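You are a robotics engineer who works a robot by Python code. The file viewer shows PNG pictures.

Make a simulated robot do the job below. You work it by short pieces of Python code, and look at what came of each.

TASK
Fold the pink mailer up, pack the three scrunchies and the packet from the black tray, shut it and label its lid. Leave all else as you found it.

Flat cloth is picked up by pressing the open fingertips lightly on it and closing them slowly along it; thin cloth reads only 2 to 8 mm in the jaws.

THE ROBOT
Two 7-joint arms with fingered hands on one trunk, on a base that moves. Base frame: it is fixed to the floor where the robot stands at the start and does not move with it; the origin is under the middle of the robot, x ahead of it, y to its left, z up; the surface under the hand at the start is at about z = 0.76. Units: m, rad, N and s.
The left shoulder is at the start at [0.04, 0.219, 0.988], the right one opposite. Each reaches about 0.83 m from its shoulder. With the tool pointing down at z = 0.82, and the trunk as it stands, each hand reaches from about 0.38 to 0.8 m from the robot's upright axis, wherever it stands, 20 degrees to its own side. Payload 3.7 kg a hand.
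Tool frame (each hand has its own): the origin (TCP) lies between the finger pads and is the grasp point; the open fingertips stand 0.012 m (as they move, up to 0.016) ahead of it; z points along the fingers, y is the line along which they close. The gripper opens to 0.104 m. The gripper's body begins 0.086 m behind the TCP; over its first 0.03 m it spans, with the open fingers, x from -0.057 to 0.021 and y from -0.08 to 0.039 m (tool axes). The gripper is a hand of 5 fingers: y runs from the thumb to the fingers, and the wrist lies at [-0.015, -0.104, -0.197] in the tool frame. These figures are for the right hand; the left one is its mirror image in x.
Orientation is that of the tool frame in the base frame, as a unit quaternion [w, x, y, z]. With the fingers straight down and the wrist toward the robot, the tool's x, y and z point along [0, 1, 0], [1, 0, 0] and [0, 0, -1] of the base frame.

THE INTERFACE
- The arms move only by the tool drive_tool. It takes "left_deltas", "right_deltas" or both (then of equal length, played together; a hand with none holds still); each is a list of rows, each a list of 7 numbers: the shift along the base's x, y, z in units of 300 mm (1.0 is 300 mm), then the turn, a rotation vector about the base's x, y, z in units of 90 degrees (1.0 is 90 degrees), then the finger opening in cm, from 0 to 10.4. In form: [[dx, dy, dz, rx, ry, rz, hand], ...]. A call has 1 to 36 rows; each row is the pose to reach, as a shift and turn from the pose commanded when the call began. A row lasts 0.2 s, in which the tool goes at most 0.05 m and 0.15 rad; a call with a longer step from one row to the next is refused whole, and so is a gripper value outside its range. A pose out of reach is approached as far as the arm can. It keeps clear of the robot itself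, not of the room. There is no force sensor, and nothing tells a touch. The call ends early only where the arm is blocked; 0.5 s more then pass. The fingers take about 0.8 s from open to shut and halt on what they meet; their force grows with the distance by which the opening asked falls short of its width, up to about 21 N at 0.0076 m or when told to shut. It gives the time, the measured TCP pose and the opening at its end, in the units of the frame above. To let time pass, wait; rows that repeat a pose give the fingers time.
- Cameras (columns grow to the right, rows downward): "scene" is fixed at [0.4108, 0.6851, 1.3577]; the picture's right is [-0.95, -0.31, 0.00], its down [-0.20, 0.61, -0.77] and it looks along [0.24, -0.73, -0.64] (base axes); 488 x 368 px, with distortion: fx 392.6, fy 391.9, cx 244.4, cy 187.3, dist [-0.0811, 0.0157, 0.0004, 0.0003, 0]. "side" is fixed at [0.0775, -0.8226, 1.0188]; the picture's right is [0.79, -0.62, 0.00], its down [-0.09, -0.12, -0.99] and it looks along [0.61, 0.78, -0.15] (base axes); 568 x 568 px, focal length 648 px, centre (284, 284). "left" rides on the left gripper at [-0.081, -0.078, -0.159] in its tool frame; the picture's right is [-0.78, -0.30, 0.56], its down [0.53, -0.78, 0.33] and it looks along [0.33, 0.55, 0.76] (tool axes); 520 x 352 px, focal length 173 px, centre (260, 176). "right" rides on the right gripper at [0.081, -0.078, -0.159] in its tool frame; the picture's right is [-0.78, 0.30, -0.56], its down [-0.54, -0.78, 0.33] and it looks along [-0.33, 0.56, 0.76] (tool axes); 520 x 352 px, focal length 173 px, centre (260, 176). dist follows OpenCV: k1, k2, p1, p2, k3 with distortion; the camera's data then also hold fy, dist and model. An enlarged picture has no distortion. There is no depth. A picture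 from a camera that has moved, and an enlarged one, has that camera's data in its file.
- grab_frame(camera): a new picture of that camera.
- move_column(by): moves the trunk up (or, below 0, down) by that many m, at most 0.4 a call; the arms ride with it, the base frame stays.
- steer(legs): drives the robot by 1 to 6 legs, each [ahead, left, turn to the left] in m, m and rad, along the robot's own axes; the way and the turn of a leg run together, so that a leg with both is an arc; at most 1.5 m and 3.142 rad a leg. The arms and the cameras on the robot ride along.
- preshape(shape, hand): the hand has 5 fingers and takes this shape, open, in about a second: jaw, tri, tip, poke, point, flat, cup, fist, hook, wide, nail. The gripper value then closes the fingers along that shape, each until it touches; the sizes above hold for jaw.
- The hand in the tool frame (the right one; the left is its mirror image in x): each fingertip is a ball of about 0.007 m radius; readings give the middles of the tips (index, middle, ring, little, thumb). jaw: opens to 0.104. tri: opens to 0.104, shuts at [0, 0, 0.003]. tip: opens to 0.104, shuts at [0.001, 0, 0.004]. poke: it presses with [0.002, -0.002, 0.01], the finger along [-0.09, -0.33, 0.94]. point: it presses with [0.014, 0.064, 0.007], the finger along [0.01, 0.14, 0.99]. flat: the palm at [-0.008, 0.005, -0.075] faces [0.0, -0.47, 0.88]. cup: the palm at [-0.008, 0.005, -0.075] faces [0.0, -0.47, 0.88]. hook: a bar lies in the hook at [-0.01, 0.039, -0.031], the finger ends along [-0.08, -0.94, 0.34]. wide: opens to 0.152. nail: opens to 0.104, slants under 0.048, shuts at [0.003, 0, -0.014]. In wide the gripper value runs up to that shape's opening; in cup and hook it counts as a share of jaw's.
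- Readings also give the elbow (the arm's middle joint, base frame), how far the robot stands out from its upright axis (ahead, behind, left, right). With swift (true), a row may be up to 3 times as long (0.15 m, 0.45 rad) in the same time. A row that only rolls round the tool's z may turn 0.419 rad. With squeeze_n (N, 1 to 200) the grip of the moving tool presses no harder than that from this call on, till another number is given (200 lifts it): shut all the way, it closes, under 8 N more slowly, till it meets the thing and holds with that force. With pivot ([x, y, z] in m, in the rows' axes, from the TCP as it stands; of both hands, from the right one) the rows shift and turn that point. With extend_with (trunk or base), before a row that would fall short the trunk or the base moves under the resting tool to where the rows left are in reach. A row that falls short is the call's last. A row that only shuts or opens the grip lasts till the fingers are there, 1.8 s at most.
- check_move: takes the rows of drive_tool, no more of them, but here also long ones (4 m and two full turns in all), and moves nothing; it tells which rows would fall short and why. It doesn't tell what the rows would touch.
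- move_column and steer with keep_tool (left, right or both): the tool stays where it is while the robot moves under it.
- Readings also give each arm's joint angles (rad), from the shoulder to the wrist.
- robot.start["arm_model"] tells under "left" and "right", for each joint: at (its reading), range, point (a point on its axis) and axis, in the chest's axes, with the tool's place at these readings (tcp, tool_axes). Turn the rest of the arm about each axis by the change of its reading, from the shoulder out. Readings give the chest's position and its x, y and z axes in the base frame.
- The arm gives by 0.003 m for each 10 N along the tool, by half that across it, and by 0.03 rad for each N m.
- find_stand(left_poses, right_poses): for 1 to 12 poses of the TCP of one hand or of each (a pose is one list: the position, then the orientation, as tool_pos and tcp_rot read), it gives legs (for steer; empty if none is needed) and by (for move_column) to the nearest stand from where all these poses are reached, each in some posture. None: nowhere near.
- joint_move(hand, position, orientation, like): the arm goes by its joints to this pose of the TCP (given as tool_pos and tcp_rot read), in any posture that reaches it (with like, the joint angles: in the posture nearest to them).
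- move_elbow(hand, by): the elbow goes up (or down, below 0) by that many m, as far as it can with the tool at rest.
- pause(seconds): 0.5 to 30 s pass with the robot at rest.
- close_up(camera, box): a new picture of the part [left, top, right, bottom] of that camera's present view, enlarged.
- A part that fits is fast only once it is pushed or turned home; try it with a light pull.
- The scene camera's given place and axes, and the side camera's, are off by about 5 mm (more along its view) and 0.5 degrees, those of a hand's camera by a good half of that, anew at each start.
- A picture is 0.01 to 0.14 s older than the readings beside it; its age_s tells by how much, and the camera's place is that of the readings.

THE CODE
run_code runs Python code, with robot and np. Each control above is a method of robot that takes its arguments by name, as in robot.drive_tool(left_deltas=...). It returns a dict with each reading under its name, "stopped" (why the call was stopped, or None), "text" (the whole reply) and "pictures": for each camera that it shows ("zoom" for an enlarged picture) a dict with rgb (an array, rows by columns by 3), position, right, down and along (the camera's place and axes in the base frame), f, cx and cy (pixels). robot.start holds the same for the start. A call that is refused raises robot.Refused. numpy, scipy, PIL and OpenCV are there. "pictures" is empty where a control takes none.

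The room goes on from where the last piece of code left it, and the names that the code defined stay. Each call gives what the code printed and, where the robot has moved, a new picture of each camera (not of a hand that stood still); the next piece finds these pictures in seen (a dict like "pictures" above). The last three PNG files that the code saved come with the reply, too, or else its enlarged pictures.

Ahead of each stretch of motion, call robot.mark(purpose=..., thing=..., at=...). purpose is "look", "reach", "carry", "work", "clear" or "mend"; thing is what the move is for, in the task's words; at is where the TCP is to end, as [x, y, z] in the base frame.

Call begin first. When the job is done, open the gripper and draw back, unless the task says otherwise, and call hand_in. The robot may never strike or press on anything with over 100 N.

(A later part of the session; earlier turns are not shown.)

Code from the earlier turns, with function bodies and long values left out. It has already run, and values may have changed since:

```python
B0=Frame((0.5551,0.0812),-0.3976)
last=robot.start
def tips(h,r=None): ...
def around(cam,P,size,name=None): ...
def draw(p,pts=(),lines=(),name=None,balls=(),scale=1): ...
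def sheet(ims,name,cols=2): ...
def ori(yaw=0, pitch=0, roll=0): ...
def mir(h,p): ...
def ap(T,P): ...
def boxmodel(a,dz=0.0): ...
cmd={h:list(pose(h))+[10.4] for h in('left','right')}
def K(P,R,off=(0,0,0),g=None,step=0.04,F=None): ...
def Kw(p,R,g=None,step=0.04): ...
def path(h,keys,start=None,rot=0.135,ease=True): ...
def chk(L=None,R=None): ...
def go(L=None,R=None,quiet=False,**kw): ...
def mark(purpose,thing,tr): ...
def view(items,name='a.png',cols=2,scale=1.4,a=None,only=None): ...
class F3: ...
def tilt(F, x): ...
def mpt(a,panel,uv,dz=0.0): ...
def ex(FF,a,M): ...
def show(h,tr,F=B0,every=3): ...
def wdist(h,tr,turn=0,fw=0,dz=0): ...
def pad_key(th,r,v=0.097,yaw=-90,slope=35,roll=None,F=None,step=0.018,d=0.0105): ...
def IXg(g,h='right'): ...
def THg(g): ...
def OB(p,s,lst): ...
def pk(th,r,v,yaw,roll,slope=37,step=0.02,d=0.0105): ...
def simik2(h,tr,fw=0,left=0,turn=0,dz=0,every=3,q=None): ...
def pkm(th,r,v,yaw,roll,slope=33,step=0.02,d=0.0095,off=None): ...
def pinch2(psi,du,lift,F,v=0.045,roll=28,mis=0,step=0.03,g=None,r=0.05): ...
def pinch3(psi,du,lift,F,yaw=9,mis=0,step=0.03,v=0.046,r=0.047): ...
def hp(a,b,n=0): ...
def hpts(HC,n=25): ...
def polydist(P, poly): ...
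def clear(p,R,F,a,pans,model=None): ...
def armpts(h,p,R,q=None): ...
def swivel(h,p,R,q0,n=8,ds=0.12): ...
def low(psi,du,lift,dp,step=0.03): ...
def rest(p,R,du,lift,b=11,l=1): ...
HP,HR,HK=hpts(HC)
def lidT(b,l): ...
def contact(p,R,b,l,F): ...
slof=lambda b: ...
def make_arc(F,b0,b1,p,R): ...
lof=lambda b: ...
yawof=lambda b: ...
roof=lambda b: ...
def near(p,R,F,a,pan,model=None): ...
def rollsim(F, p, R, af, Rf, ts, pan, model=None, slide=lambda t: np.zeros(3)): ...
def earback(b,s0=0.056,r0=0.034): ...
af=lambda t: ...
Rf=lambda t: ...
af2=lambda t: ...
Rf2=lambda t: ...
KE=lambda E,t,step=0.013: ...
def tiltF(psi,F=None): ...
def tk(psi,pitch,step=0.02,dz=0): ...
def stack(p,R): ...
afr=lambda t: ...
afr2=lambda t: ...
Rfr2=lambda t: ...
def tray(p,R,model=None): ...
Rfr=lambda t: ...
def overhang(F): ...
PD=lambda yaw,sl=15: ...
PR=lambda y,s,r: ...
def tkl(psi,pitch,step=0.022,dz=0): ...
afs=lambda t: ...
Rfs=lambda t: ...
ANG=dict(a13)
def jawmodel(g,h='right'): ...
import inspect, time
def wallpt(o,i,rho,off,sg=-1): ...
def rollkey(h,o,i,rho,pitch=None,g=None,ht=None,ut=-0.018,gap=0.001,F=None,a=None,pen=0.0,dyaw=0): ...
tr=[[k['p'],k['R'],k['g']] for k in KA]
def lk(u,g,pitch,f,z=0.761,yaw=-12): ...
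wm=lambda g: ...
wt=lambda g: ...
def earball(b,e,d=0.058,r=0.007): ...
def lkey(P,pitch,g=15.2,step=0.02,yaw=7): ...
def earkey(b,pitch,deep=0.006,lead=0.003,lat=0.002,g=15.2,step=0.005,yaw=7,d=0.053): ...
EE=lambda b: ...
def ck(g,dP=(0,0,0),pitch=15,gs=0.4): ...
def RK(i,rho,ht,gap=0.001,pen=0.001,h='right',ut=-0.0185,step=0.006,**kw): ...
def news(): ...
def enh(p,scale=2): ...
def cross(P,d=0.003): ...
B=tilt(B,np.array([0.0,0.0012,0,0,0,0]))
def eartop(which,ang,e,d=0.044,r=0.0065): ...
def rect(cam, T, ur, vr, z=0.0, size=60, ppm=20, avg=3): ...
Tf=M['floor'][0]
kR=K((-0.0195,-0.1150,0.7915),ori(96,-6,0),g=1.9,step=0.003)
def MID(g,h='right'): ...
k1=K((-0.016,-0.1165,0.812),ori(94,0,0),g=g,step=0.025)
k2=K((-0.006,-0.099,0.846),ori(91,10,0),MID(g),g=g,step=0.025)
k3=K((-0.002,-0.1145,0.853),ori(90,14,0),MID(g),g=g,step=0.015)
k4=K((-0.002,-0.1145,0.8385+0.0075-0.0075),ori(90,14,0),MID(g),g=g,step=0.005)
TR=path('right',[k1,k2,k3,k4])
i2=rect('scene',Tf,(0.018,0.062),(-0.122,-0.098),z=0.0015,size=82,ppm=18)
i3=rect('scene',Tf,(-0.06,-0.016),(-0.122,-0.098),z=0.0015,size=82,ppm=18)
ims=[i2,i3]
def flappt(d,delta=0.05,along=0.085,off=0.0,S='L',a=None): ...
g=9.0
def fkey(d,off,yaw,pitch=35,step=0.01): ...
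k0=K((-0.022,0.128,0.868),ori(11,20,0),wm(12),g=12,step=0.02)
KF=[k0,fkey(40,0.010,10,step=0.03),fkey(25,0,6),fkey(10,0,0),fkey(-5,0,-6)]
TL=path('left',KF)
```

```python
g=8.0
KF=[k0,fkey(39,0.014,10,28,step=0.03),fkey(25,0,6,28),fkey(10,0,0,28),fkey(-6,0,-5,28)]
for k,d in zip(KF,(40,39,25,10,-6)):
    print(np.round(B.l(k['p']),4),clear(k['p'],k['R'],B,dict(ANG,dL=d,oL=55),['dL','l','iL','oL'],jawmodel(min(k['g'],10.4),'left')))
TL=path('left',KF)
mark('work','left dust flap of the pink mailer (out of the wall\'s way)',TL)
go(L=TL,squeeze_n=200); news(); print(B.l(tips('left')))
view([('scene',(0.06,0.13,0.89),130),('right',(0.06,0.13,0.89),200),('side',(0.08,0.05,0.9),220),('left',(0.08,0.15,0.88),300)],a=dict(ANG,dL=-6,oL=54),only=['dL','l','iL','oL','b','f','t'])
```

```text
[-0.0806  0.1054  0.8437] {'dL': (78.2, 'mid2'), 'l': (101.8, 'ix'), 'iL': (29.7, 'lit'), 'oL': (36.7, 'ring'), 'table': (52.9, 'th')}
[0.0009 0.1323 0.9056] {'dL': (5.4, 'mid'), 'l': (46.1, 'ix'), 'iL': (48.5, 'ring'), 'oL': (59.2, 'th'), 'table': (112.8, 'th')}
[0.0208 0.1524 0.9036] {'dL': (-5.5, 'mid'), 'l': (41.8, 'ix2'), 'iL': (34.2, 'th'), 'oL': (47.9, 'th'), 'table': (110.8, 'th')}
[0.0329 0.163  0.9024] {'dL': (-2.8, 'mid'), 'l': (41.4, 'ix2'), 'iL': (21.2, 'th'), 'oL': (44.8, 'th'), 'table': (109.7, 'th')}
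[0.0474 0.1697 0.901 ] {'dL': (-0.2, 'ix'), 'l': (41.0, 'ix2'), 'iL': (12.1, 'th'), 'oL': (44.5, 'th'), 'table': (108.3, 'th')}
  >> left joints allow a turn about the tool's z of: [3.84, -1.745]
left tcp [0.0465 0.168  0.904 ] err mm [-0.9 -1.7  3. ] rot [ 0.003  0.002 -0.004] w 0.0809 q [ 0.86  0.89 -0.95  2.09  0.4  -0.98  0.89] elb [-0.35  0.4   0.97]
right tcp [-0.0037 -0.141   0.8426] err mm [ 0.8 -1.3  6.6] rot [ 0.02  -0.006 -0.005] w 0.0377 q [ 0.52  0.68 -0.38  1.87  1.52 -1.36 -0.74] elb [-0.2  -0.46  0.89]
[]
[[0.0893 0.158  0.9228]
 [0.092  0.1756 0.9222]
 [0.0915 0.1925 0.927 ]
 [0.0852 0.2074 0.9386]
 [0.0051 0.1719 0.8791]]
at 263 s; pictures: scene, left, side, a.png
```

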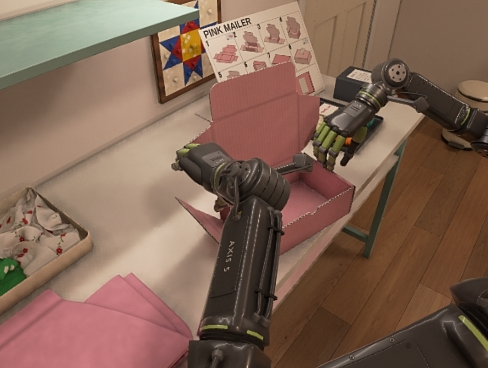

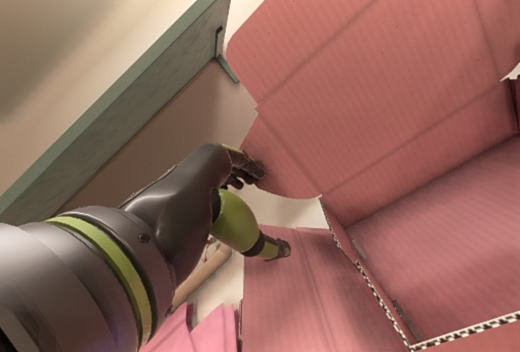

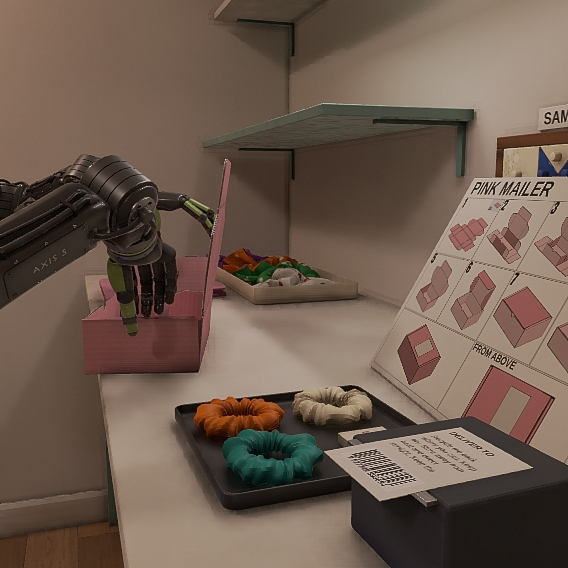

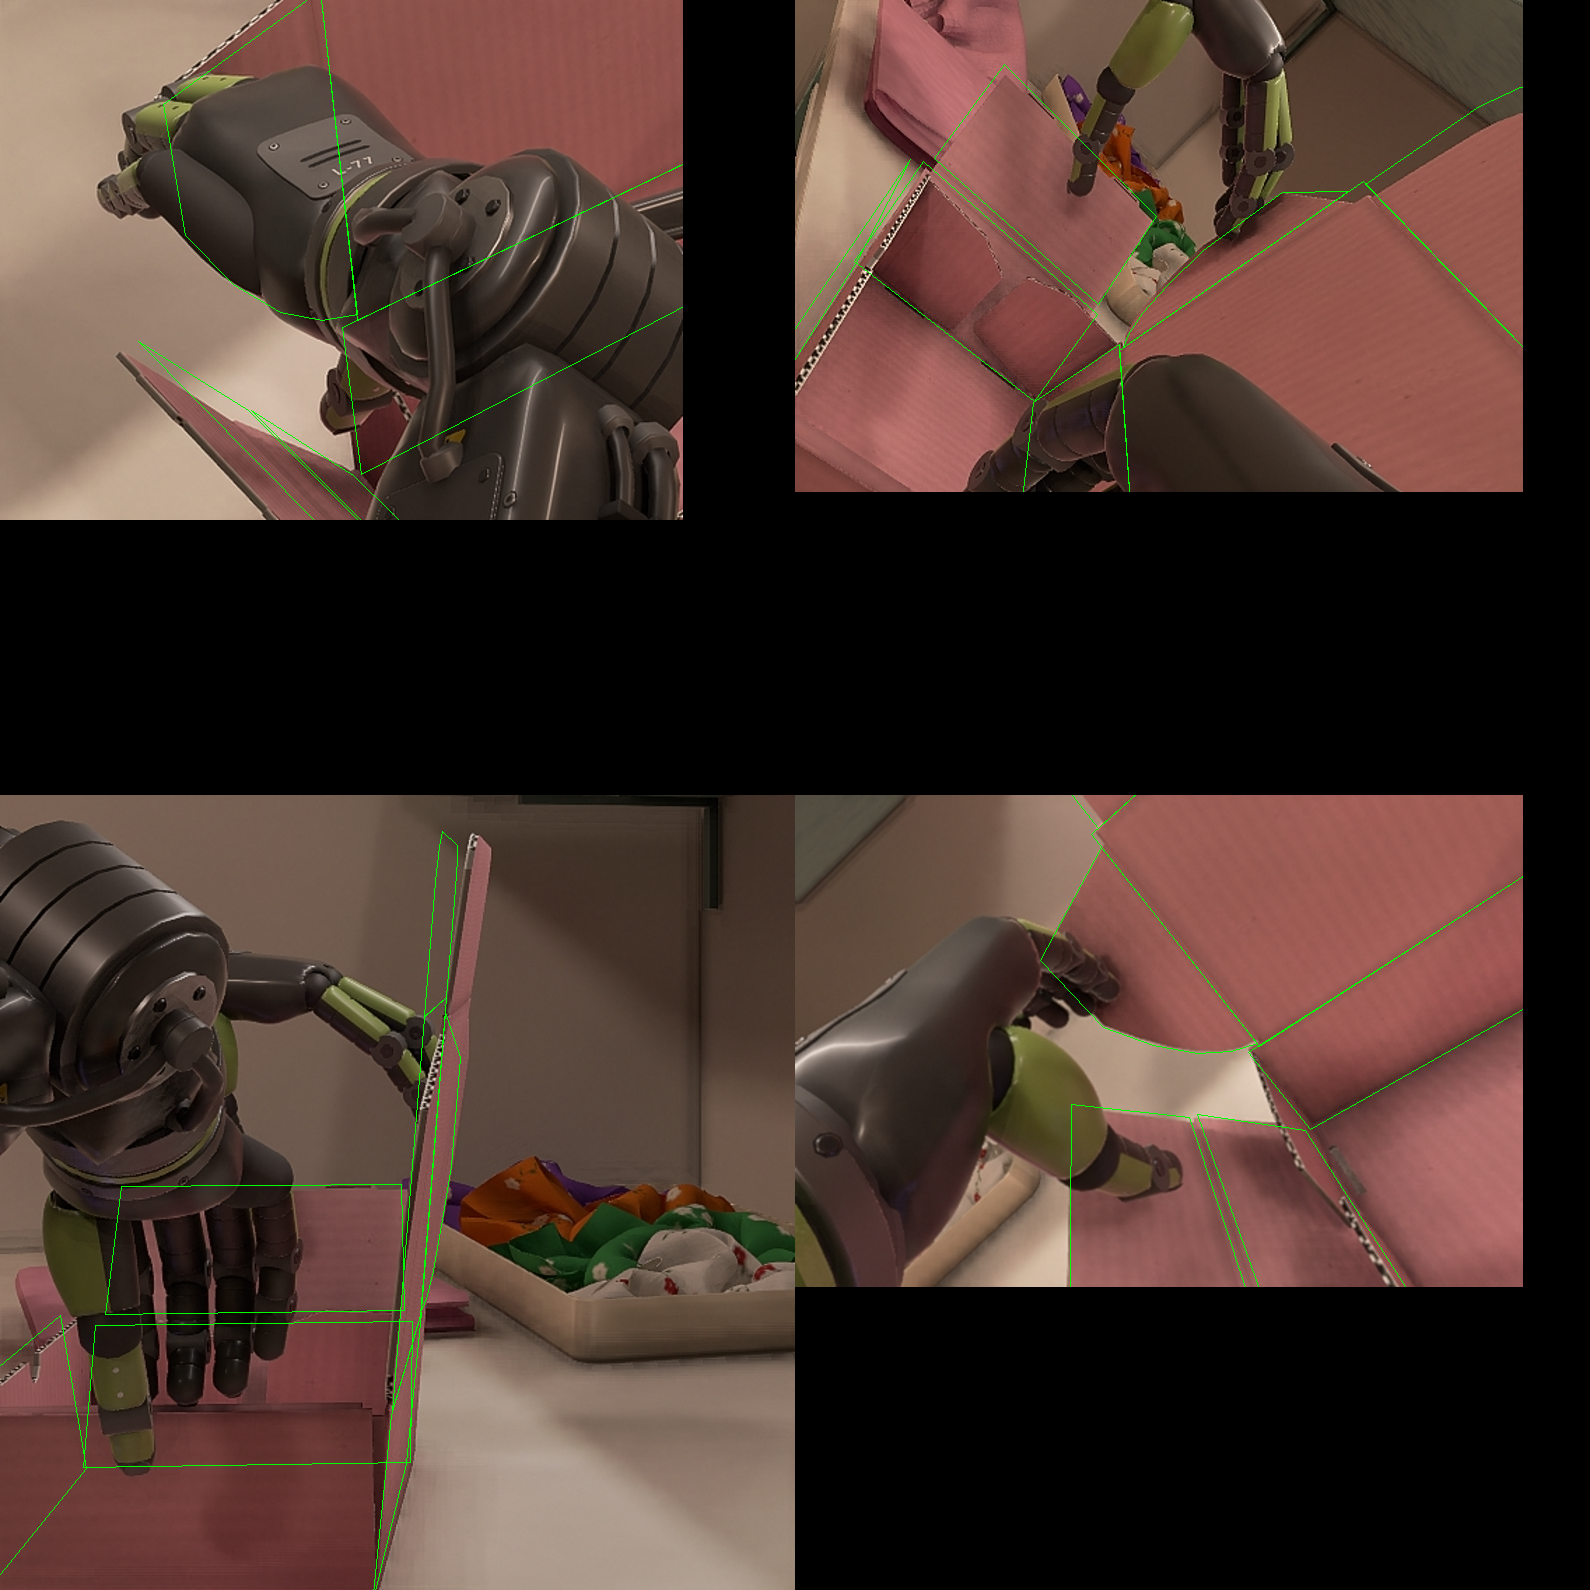

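```python
ANG.update(f=89,efL=88,oL=51.5,iL=0.5,dL=10,l=0)
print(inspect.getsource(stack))
def LK(o,i,rho,pitch=None,g=None,ht=None,dyaw=0,ut=-0.018,gap=0.001,pen=0.0,step=0.012):
    k=rollkey('left',o,i,rho,pitch,g,ht=ht,ut=ut,gap=gap,pen=pen,dyaw=dyaw); k['step']=step; k['gs']=0.6
    print(np.round(B.l(k['p']),4),k['info'][:6],stack(k['p'],k['R'],jawmodel(k['g'],'left'))); return k
KL=[LK(51.5,0.5,0.060,40,9.0,dyaw=14),LK(62,7,0.059,43,9.0,dyaw=11),LK(73,12,0.058,46,9.0,dyaw=8),LK(82,16,0.057,48,9.0,dyaw=5),LK(89,21,0.056,49,9.0,dyaw=2),
    LK(90,36,0.055,49,8.8,dyaw=0),LK(90,50,0.054,47,8.4),LK(90,65,0.053,ht=0.053,gap=0.006),LK(90,82,0.0515,ht=0.051,gap=0.003)]
tr=[[k['p'],k['R'],k['g']] for k in KL]
print(wdist('left',tr)); simik2('left',tr,every=1)
print(B0.l(np.array(last['left_elbow'])))
```

```text
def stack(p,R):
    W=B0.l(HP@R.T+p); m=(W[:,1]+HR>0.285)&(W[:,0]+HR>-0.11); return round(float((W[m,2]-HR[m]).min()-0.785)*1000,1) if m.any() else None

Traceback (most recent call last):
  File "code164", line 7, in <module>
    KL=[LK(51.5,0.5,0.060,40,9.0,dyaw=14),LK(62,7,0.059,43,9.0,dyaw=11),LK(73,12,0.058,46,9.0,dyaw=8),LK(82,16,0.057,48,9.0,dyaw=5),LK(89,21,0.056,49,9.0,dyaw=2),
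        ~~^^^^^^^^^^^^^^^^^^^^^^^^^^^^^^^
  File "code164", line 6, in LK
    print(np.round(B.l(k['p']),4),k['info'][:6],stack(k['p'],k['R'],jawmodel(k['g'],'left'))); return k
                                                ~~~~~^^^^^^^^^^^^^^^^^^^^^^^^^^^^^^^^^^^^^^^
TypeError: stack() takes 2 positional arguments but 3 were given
at 263 s; pictures: none, as the robot has not moved
```

```python
def stack(p,R,model=None):
    P_,R_=(model or (HP,HR))[:2]; W=B0.l(P_@R.T+p); q=np.maximum(np.c_[0.285-W[:,1],W[:,2]-0.787,-0.11-W[:,0]],0)
    return round(float((np.linalg.norm(q,axis=1)-R_).min())*1000,1)
KL=[LK(51.5,0.5,0.060,40,9.0,dyaw=14),LK(62,7,0.059,43,9.0,dyaw=11),LK(73,12,0.058,46,9.0,dyaw=8),LK(82,16,0.057,48,9.0,dyaw=5),LK(89,21,0.056,49,9.0,dyaw=2),
    LK(90,36,0.055,49,8.8,dyaw=0),LK(90,50,0.054,47,8.4),LK(90,65,0.053,ht=0.053,gap=0.006),LK(90,82,0.0515,ht=0.051,gap=0.003)]
tr=[[k['p'],k['R'],k['g']] for k in KL]
print(wdist('left',tr)); simik2('left',tr,every=1)
print(B0.l(np.array(last['left_elbow'])))
```

```text
[-0.0283  0.2596  0.8352] (51.5, 0.5, 40, 9.0, 'ix2', {'oL': (59.4, 'ix'), 'iL': (-0.0, 'ix2'), 'b': (129.9, 'ring'), 'l': (133.4, 'ring'), 'dL': (87.1, 'ring2'), 'f': (109.1, 'ix'), 'table': (31.3, 'th')}) 8.8
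[-0.0258  0.2276  0.8529] (62, 7, 43, 9.0, 'ix2', {'oL': (57.2, 'ix'), 'iL': (-0.0, 'ix2'), 'b': (113.1, 'ring'), 'l': (109.7, 'ring'), 'dL': (63.3, 'lit'), 'f': (92.4, 'ix'), 'table': (47.0, 'th')}) 41.6
[-0.0234  0.1956  0.862 ] (73, 12, 46, 9.0, 'ix', {'oL': (56.3, 'ix'), 'iL': (0.0, 'ix'), 'b': (101.4, 'ring'), 'l': (89.9, 'ring'), 'dL': (51.9, 'lit'), 'f': (81.3, 'ix'), 'table': (54.1, 'th')}) 63.6
[-0.0213  0.1684  0.864 ] (82, 16, 48, 9.0, 'ix', {'oL': (55.0, 'mid'), 'iL': (0.0, 'ix'), 'b': (94.9, 'ring'), 'l': (73.7, 'lit'), 'dL': (52.1, 'lit2'), 'f': (75.6, 'ix'), 'table': (54.9, 'th')}) 83.2
[-0.0193  0.1457  0.8619] (89, 21, 49, 9.0, 'ix', {'oL': (48.5, 'th'), 'iL': (0.0, 'ix'), 'b': (89.9, 'lit'), 'l': (63.0, 'lit'), 'dL': (49.7, 'palm'), 'f': (73.4, 'ix'), 'table': (52.3, 'th')}) 87.4
[-0.018   0.1287  0.8568] (90, 36, 49, 8.8, 'mid', {'oL': (31.9, 'th'), 'iL': (0.0, 'mid'), 'b': (84.3, 'lit'), 'l': (58.5, 'lit2'), 'dL': (43.8, 'palm'), 'f': (64.3, 'th'), 'table': (47.9, 'th')}) 82.4
[-0.018   0.1173  0.8511] (90, 50, 47, 8.4, 'mid', {'oL': (20.5, 'th'), 'iL': (0.0, 'mid'), 'b': (78.4, 'lit'), 'l': (57.5, 'lit2'), 'dL': (44.0, 'palm'), 'f': (58.0, 'th'), 'table': (44.8, 'th')}) 83.6
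[-0.018   0.1052  0.8461] (90, 65, np.float64(43.6), np.float64(7.15), 'mid', {'oL': (6.2, 'th'), 'iL': (0.0, 'mid'), 'b': (71.0, 'lit'), 'l': (56.3, 'lit2'), 'dL': (44.8, 'palm'), 'f': (52.3, 'th2'), 'table': (46.2, 'th')}) 91.6
[-0.018   0.1002  0.8378] (90, 82, np.float64(35.2), np.float64(6.59), 'mid', {'oL': (3.2, 'th'), 'iL': (0.0, 'mid'), 'b': (63.0, 'lit'), 'l': (54.8, 'lit2'), 'dL': (45.9, 'palm'), 'f': (48.8, 'ix'), 'table': (44.1, 'th')}) 113.3
[0.552 0.543 0.539 0.539 0.542 0.544 0.538 0.529 0.516]
0 [ 1.59  0.85 -2.38  1.02  0.34  1.41  0.95] err 0.000 0.00 elb [-0.24  0.42  1.09] wr [-0.    0.44  0.92] d 0.552
1 [ 1.58  0.85 -2.29  1.08  0.3   1.39  0.98] err 0.000 0.00 elb [-0.24  0.42  1.09] wr [0.   0.41 0.93] d 0.544
2 [ 1.55  0.82 -2.21  1.11  0.29  1.39  1.  ] err 0.000 0.00 elb [-0.24  0.41  1.08] wr [0.01 0.38 0.92] d 0.539
3 [ 1.51  0.78 -2.14  1.11  0.27  1.4   1.01] err 0.000 0.00 elb [-0.23  0.4   1.07] wr [0.02 0.36 0.92] d 0.539
4 [ 1.47  0.73 -2.09  1.09  0.24  1.41  1.02] err 0.000 0.00 elb [-0.22  0.39  1.06] wr [0.03 0.33 0.91] d 0.542
5 [ 1.44  0.7  -2.05  1.08  0.21  1.41  1.03] err 0.000 0.00 elb [-0.21  0.38  1.06] wr [0.03 0.31 0.91] d 0.544
6 [ 1.44  0.7  -2.03  1.12  0.17  1.34  1.05] err 0.000 0.00 elb [-0.21  0.38  1.06] wr [0.03 0.3  0.91] d 0.538
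7 [ 1.46  0.7  -2.02  1.18  0.11  1.26  1.08] err 0.000 0.00 elb [-0.21  0.38  1.06] wr [0.03 0.29 0.92] d 0.530
8 [ 1.53  0.7  -2.06  1.26  0.    1.14  1.15] err 0.000 0.00 elb [-0.21  0.38  1.08] wr [0.02 0.27 0.94] d 0.516
[-0.2943  0.4335  0.97  ]
at 263 s; pictures: none, as the robot has not moved
```

```python
g=8.0
kp=dict(Kw(cmd['left'][0]+B.R@np.array([0.009,0,0]),cmd['left'][1],g=8,step=0.005))
t1=K((0.015,0.185,0.915),ori(-22,18,0),g=8.5,step=0.03)
t2=K((-0.022,0.245,0.915),ori(-58,16,0),g=9,step=0.035)
t3=K((-0.031,0.280,0.878),ori(-74,32,0),g=9,step=0.03)
pre=dict(KL[0]); pre['p']=KL[0]['p']+B.R@np.array([0,0.009,-0.001]); pre['step']=0.02
TL=path('left',[kp,t1,t2,t3,pre]+KL[:5])
for i,(p,R,gg) in enumerate(TL):
    m=jawmodel(gg,'left'); print(i,np.round(B.l(p),4),clear(p,R,B,dict(ANG,dL=20),['iL','dL'],m),stack(p,R,m))
simik2('left',TL,every=2); chk(L=TL)
```

```text
0 [0.053  0.1693 0.901 ] {'iL': (19.8, 'th'), 'dL': (-8.0, 'ix3'), 'table': (108.3, 'th')} 161.0
1 [0.0563 0.1696 0.901 ] {'iL': (19.5, 'th'), 'dL': (-8.3, 'ix3'), 'table': (108.3, 'th')} 161.2
2 [0.0473 0.1713 0.9046] {'iL': (18.1, 'th'), 'dL': (-9.0, 'ix3'), 'table': (113.9, 'th')} 157.5
3 [0.0251 0.178  0.9126] {'iL': (14.9, 'th'), 'dL': (-5.0, 'mid2'), 'table': (124.7, 'th')} 151.0
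4 [0.012  0.1895 0.915 ] {'iL': (6.1, 'th'), 'dL': (6.8, 'mid2'), 'table': (129.1, 'th')} 140.1
5 [0.0032 0.2029 0.915 ] {'iL': (11.0, 'th'), 'dL': (18.7, 'mid2'), 'table': (129.3, 'th')} 127.4
6 [-0.0055  0.2168  0.915 ] {'iL': (27.6, 'th'), 'dL': (31.8, 'mid2'), 'table': (129.5, 'th')} 116.9
7 [-0.0137  0.2305  0.915 ] {'iL': (37.2, 'mid'), 'dL': (44.3, 'ring'), 'table': (129.7, 'th')} 109.4
8 [-0.021   0.2433  0.915 ] {'iL': (35.2, 'mid'), 'dL': (54.7, 'ring'), 'table': (130.0, 'th')} 105.0
9 [-0.0267  0.2576  0.9098] {'iL': (33.4, 'mid'), 'dL': (68.5, 'ring'), 'table': (120.6, 'th')} 93.7
10 [-0.03    0.2731  0.8947] {'iL': (25.7, 'ix'), 'dL': (82.3, 'ring'), 'table': (100.8, 'th')} 73.8
11 [-0.031   0.28    0.8774] {'iL': (18.9, 'ix'), 'dL': (88.9, 'ring'), 'table': (79.1, 'th')} 52.1
12 [-0.0301  0.2767  0.8533] {'iL': (9.0, 'ix'), 'dL': (89.0, 'ring'), 'table': (52.2, 'th')} 25.2
13 [-0.0285  0.2698  0.8347] {'iL': (9.1, 'ix2'), 'dL': (88.6, 'ring2'), 'table': (31.1, 'th')} 4.1
14 [-0.0283  0.2582  0.8355] {'iL': (-1.3, 'ix2'), 'dL': (80.5, 'ring2'), 'table': (31.5, 'th')} 9.8
15 [-0.0276  0.2472  0.8407] {'iL': (-9.9, 'mid2'), 'dL': (72.1, 'ring2'), 'table': (35.9, 'th')} 19.5
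16 [-0.0266  0.2367  0.848 ] {'iL': (0.1, 'ring2'), 'dL': (63.2, 'lit'), 'table': (42.6, 'th')} 31.9
17 [-0.0256  0.2256  0.8537] {'iL': (11.0, 'lit'), 'dL': (55.1, 'lit'), 'table': (47.6, 'th')} 43.5
18 [-0.0248  0.2139  0.8578] {'iL': (20.3, 'lit'), 'dL': (48.2, 'lit'), 'table': (51.0, 'th')} 51.5
19 [-0.0239  0.2018  0.861 ] {'iL': (30.7, 'lit2'), 'dL': (43.3, 'lit'), 'table': (53.5, 'th')} 59.5
20 [-0.023   0.1896  0.8626] {'iL': (34.1, 'th2'), 'dL': (40.7, 'lit'), 'table': (54.5, 'th')} 67.6
21 [-0.022   0.1772  0.8637] {'iL': (23.7, 'th2'), 'dL': (39.9, 'lit2'), 'table': (55.0, 'th')} 76.6
22 [-0.021   0.1648  0.8639] {'iL': (13.9, 'th2'), 'dL': (41.5, 'lit2'), 'table': (54.8, 'th')} 86.0
23 [-0.0199  0.1525  0.8629] {'iL': (4.8, 'th2'), 'dL': (40.7, 'lit3'), 'table': (53.5, 'th')} 89.2
24 [-0.0193  0.1457  0.8619] {'iL': (0.1, 'th2'), 'dL': (39.9, 'lit3'), 'table': (52.3, 'th')} 87.4
0 [ 0.86  0.88 -0.95  2.06  0.4  -0.96  0.89] err 0.000 0.00 elb [-0.29  0.43  0.97] wr [-0.12  0.2   1.03] d 0.349
2 [ 0.93  0.93 -0.98  2.03  0.61 -0.89  0.74] err 0.000 0.00 elb [-0.29  0.44  0.99] wr [-0.11  0.21  1.04] d 0.356
4 [ 1.07  1.08 -1.04  1.99  1.17 -0.79  0.27] err 0.000 0.00 elb [-0.32  0.46  1.03] wr [-0.11  0.26  1.07] d 0.367
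6 [ 1.09  1.15 -1.04  1.83  1.73 -0.81 -0.41] err 0.000 0.00 elb [-0.33  0.47  1.04] wr [-0.08  0.32  1.07] d 0.404
8 [ 1.07  1.11 -0.97  1.62  2.04 -1.08 -0.89] err 0.000 0.00 elb [-0.32  0.47  1.03] wr [-0.05  0.37  1.08] d 0.449
10 [ 0.95  1.05 -0.86  1.34  2.31 -1.31 -1.34] err 0.000 0.00 elb [-0.32  0.46  1.01] wr [-0.03  0.43  1.02] d 0.504
12 [ 0.86  0.91 -0.79  1.07  2.4  -1.5  -1.6 ] err 0.000 0.00 elb [-0.3   0.43  0.97] wr [-0.01  0.45  0.95] d 0.546
14 [ 0.79  0.84 -0.73  1.02  2.4  -1.52 -1.64] err 0.000 0.00 elb [-0.3   0.42  0.95] wr [-0.    0.44  0.92] d 0.552
16 [ 0.78  0.81 -0.68  1.07  2.38 -1.53 -1.6 ] err 0.000 0.00 elb [-0.29  0.41  0.95] wr [0.   0.42 0.92] d 0.546
18 [ 0.76  0.77 -0.63  1.1   2.37 -1.54 -1.57] err 0.000 0.00 elb [-0.29  0.4   0.94] wr [0.01 0.4  0.93] d 0.541
20 [ 0.75  0.71 -0.6   1.12  2.35 -1.55 -1.54] err 0.000 0.00 elb [-0.28  0.39  0.93] wr [0.01 0.38 0.92] d 0.539
22 [ 0.75  0.65 -0.58  1.11  2.32 -1.57 -1.53] err 0.000 0.00 elb [-0.27  0.37  0.92] wr [0.02 0.35 0.92] d 0.539
24 [ 0.76  0.59 -0.57  1.09  2.3  -1.6  -1.53] err 0.000 0.00 elb [-0.27  0.36  0.91] wr [0.03 0.33 0.91] d 0.542
25 rows; every row is in reach
left fingertips at the last pose, as now bent (base frame): [[0.555, 0.177, 0.896], [0.57, 0.166, 0.896], [0.585, 0.16, 0.899], [0.604, 0.162, 0.908], [0.594, 0.226, 0.825]]
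at 263 s; pictures: scene, side
```

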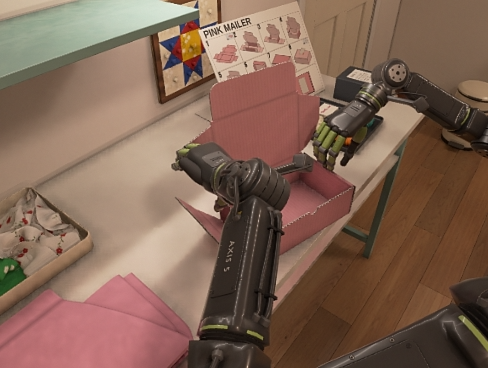

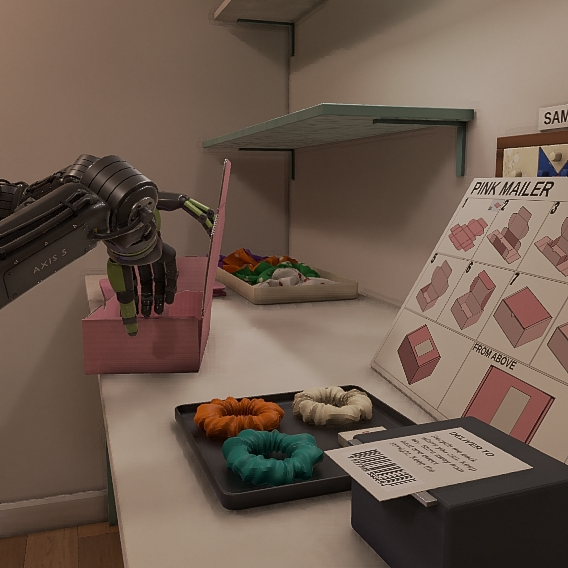

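```python
t1=K((0.015,0.183,0.922),ori(-22,17,0),g=7.8,step=0.03)
t2=K((-0.022,0.245,0.917),ori(-58,16,0),g=7.6,step=0.035)
TL=path('left',[kp,t1,t2])
mark('reach','left side wall of the pink mailer',TL)
go(L=TL); news()
view([('scene',(0.06,0.13,0.89),130),('right',(0.06,0.13,0.89),200),('side',(0.08,0.05,0.9),220),('left',(0.05,0.14,0.86),260)],a=dict(ANG,dL=15),only=['dL','l','iL','oL','b','f','t'])
```

```text
>> left joints allow a turn about the tool's z of: [2.269, -3.491]
left tcp [-0.0215  0.2421  0.9189] err mm [ 0.5 -2.9  1.9] rot [ 0.004 -0.005 -0.006] w 0.0766 q [ 1.03  1.09 -0.89  1.62  2.02 -1.13 -0.88] elb [-0.37  0.42  1.02]
right tcp [-0.0038 -0.1416  0.843 ] err mm [ 0.7 -2.   7. ] rot [ 0.019 -0.003 -0.003] w 0.0368 q [ 0.52  0.68 -0.38  1.87  1.52 -1.36 -0.74] elb [-0.2  -0.46  0.89]
[]
at 265 s; pictures: scene, left, side, a.png
```

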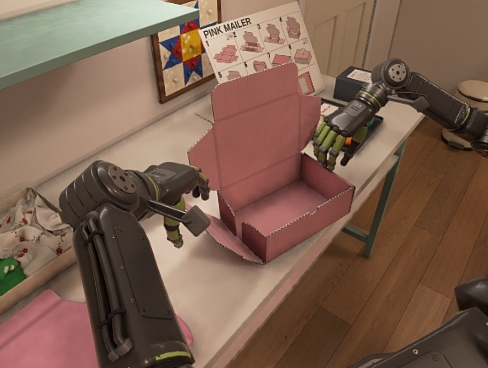

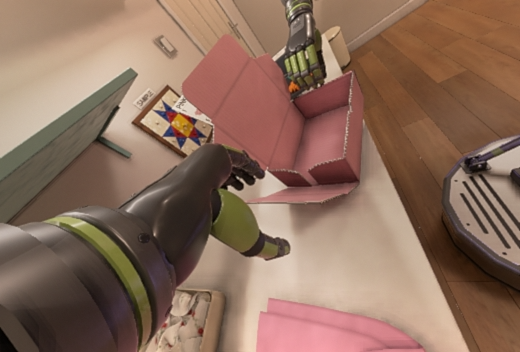

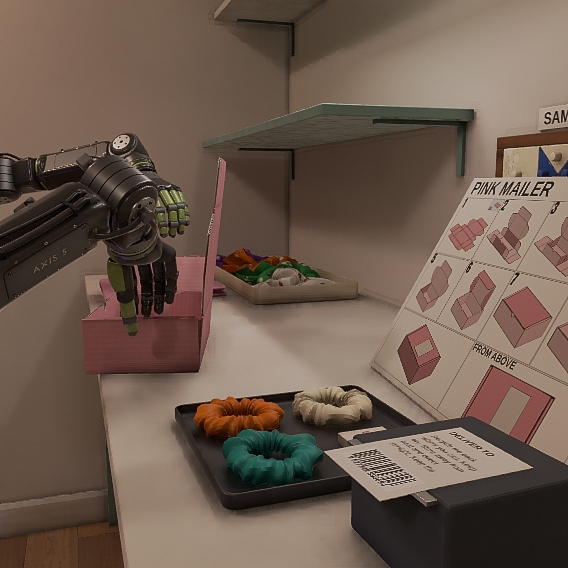

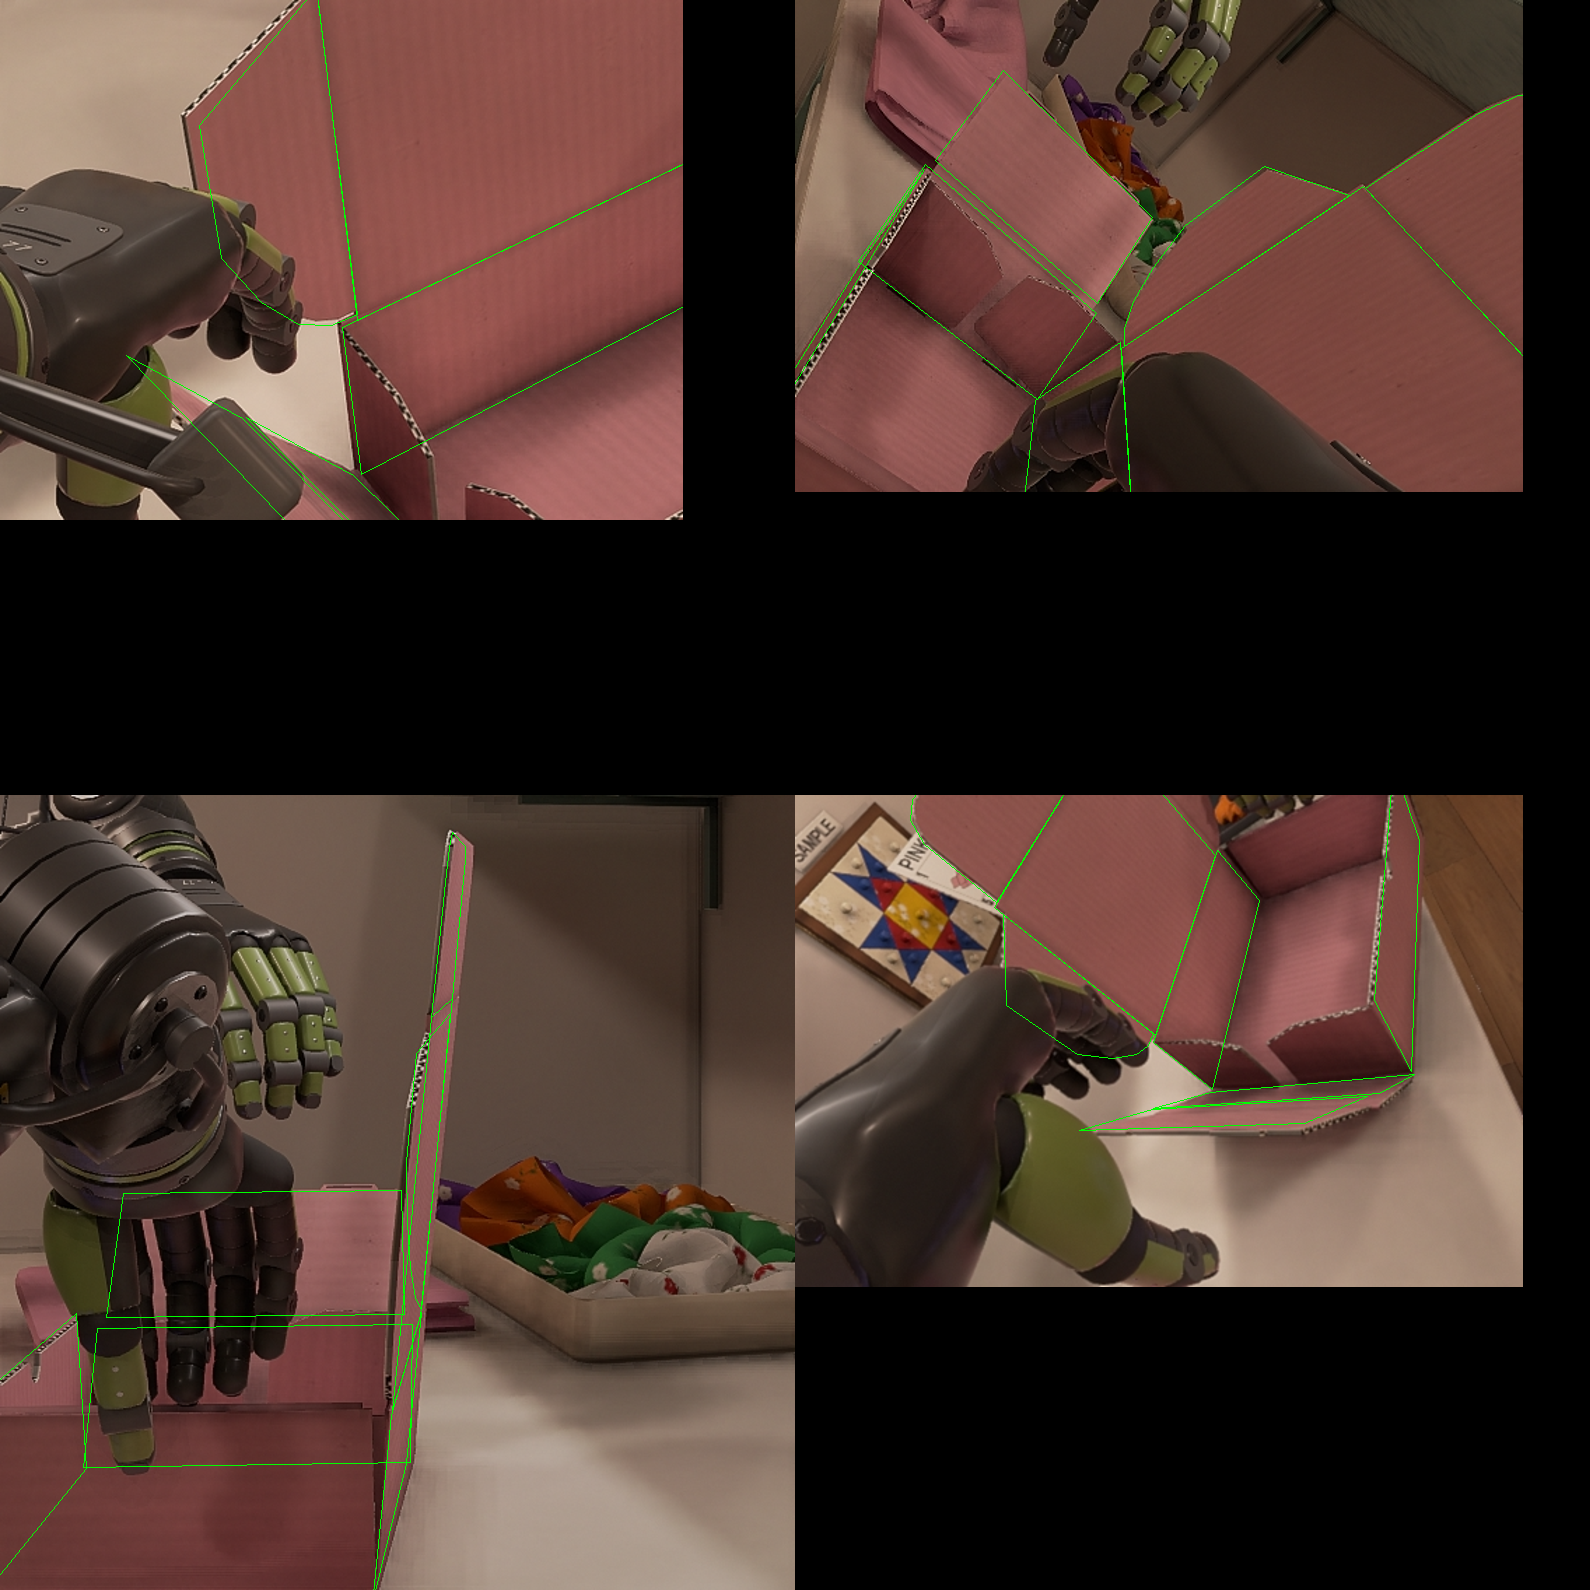

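```python
ANG.update(dL=11,f=90,l=-0.5)
KL=[LK(51.5,0.5,0.060,39,7.6,dyaw=14),LK(62,7,0.059,43,8.0,dyaw=11),LK(73,12,0.058,46,8.4,dyaw=8),LK(82,16,0.057,48,8.6,dyaw=5),LK(89,21,0.056,49,8.6,dyaw=2),
    LK(90,36,0.055,49,8.6,step=0.009),LK(90,50,0.054,47,8.2,step=0.009),LK(90,65,0.053,ht=0.053,gap=0.007,step=0.008),LK(90,82,0.0515,ht=0.051,gap=0.004,step=0.008)]
t3=K((-0.031,0.277,0.880),ori(-74,31,0),g=7.6,step=0.03)
pre=dict(KL[0]); pre['p']=KL[0]['p']+B.R@np.array([0,0.009,-0.001]); pre['step']=0.02
TL=path('left',[t3,pre]+KL); print(len(TL))
for i,(p,R,gg) in enumerate(TL[:7]):
    m=jawmodel(gg,'left'); print(i,np.round(B.l(p),4),clear(p,R,B,ANG,['iL','dL'],m),stack(p,R,m))
mark('work','left side wall of the pink mailer',TL)
go(L=TL); news(); print(B.l(tips('left')))
A1=dict(ANG,oL=90,iL=82,ebL=90,efL=90)
view([('scene',(0,0.03,0.81),200),('right',(0,0.1,0.81),200),('left',(0,0.1,0.80),300),('side',(0,0,0.81),220)],a=A1)
```

```text
[-0.0271  0.2564  0.8396] (51.5, 0.5, 39, 7.6, 'ix2', {'oL': (60.1, 'ix'), 'iL': (-0.0, 'ix2'), 'b': (130.9, 'ring'), 'l': (134.7, 'ring'), 'dL': (87.2, 'lit2'), 'f': (109.6, 'ix'), 'table': (40.7, 'th')}) 20.5
[-0.0251  0.2245  0.8561] (62, 7, 43, 8.0, 'ix2', {'oL': (57.3, 'ix'), 'iL': (-0.0, 'ix2'), 'b': (113.4, 'ring'), 'l': (110.3, 'ring'), 'dL': (62.7, 'lit'), 'f': (92.0, 'ix'), 'table': (53.6, 'th')}) 49.3
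[-0.0231  0.1935  0.8641] (73, 12, 46, 8.4, 'ix', {'oL': (56.3, 'ix'), 'iL': (0.0, 'ix'), 'b': (101.4, 'ring'), 'l': (90.3, 'ring'), 'dL': (51.3, 'lit'), 'f': (80.5, 'ix'), 'table': (58.4, 'th')}) 68.0
[-0.0212  0.1671  0.8655] (82, 16, 48, 8.6, 'ix', {'oL': (55.0, 'mid'), 'iL': (0.0, 'ix'), 'b': (94.9, 'ring'), 'l': (74.0, 'lit'), 'dL': (51.8, 'lit2'), 'f': (74.8, 'ix'), 'table': (57.9, 'th')}) 86.1
[-0.0192  0.1444  0.8634] (89, 21, 49, 8.6, 'ix', {'oL': (45.9, 'th'), 'iL': (0.0, 'ix'), 'b': (89.9, 'lit'), 'l': (63.5, 'lit'), 'dL': (49.3, 'palm'), 'f': (71.9, 'th'), 'table': (55.3, 'th')}) 88.9
[-0.018   0.128   0.8575] (90, 36, 49, 8.6, 'mid', {'oL': (30.6, 'th'), 'iL': (0.0, 'mid'), 'b': (84.3, 'lit'), 'l': (59.1, 'lit2'), 'dL': (43.6, 'palm'), 'f': (62.8, 'th'), 'table': (49.4, 'th')}) 83.1
[-0.018   0.1166  0.8518] (90, 50, 47, 8.2, 'mid', {'oL': (19.2, 'th'), 'iL': (0.0, 'mid'), 'b': (78.4, 'lit'), 'l': (58.0, 'lit2'), 'dL': (43.7, 'palm'), 'f': (56.6, 'th'), 'table': (46.2, 'th')}) 84.4
[-0.018   0.1057  0.8461] (90, 65, np.float64(43.1), np.float64(7.22), 'mid', {'oL': (7.2, 'th'), 'iL': (0.0, 'mid'), 'b': (71.1, 'lit'), 'l': (56.8, 'lit2'), 'dL': (44.4, 'palm'), 'f': (51.7, 'th2'), 'table': (46.2, 'th')}) 93.1
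[-0.018   0.1007  0.8378] (90, 82, np.float64(34.8), np.float64(6.67), 'mid', {'oL': (4.2, 'th'), 'iL': (0.0, 'mid'), 'b': (63.1, 'lit'), 'l': (55.2, 'lit2'), 'dL': (45.5, 'palm'), 'f': (47.5, 'ix'), 'table': (44.1, 'th')}) 114.7
22
0 [-0.0251  0.2559  0.9111] {'iL': (31.3, 'ix'), 'dL': (77.3, 'ring2'), 'table': (125.8, 'th')} 99.7
1 [-0.0292  0.2704  0.8982] {'iL': (25.6, 'ix'), 'dL': (90.1, 'ring'), 'table': (108.9, 'th')} 81.9
2 [-0.0309  0.2768  0.8832] {'iL': (20.6, 'ix'), 'dL': (96.1, 'ring'), 'table': (90.1, 'th')} 63.1
3 [-0.0301  0.2747  0.8615] {'iL': (11.7, 'ix'), 'dL': (96.0, 'ring2'), 'table': (65.7, 'th')} 38.7
4 [-0.0277  0.2677  0.8402] {'iL': (9.9, 'ix2'), 'dL': (94.4, 'ring2'), 'table': (42.0, 'th')} 16.3
5 [-0.0271  0.2567  0.8395] {'iL': (0.3, 'ix2'), 'dL': (87.4, 'lit2'), 'table': (40.7, 'th')} 20.3
6 [-0.0266  0.2455  0.8439] {'iL': (-10.0, 'ix2'), 'dL': (78.1, 'lit'), 'table': (43.8, 'th')} 29.0
  >> left joints allow a turn about the tool's z of: [1.745, -1.047]
left tcp [-0.017   0.1022  0.8386] err mm [1.  1.6 0.8] rot [ 0.003 -0.013 -0.003] w 0.0621 q [ 0.92  0.67 -0.95  1.28  2.28 -1.35 -1.49] elb [-0.29  0.35  0.95]
right tcp [-0.0039 -0.141   0.8425] err mm [ 0.6 -1.3  6.5] rot [ 0.018 -0.005 -0.003] w 0.0378 q [ 0.52  0.68 -0.38  1.87  1.52 -1.36 -0.74] elb [-0.2  -0.46  0.89]
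[]
[[-0.0231  0.0695  0.8557]
 [-0.0057  0.0669  0.8586]
 [ 0.0105  0.0724  0.8595]
 [ 0.0253  0.0778  0.8704]
 [-0.017   0.1327  0.8147]]
at 270 s; pictures: scene, left, side, a.png
```

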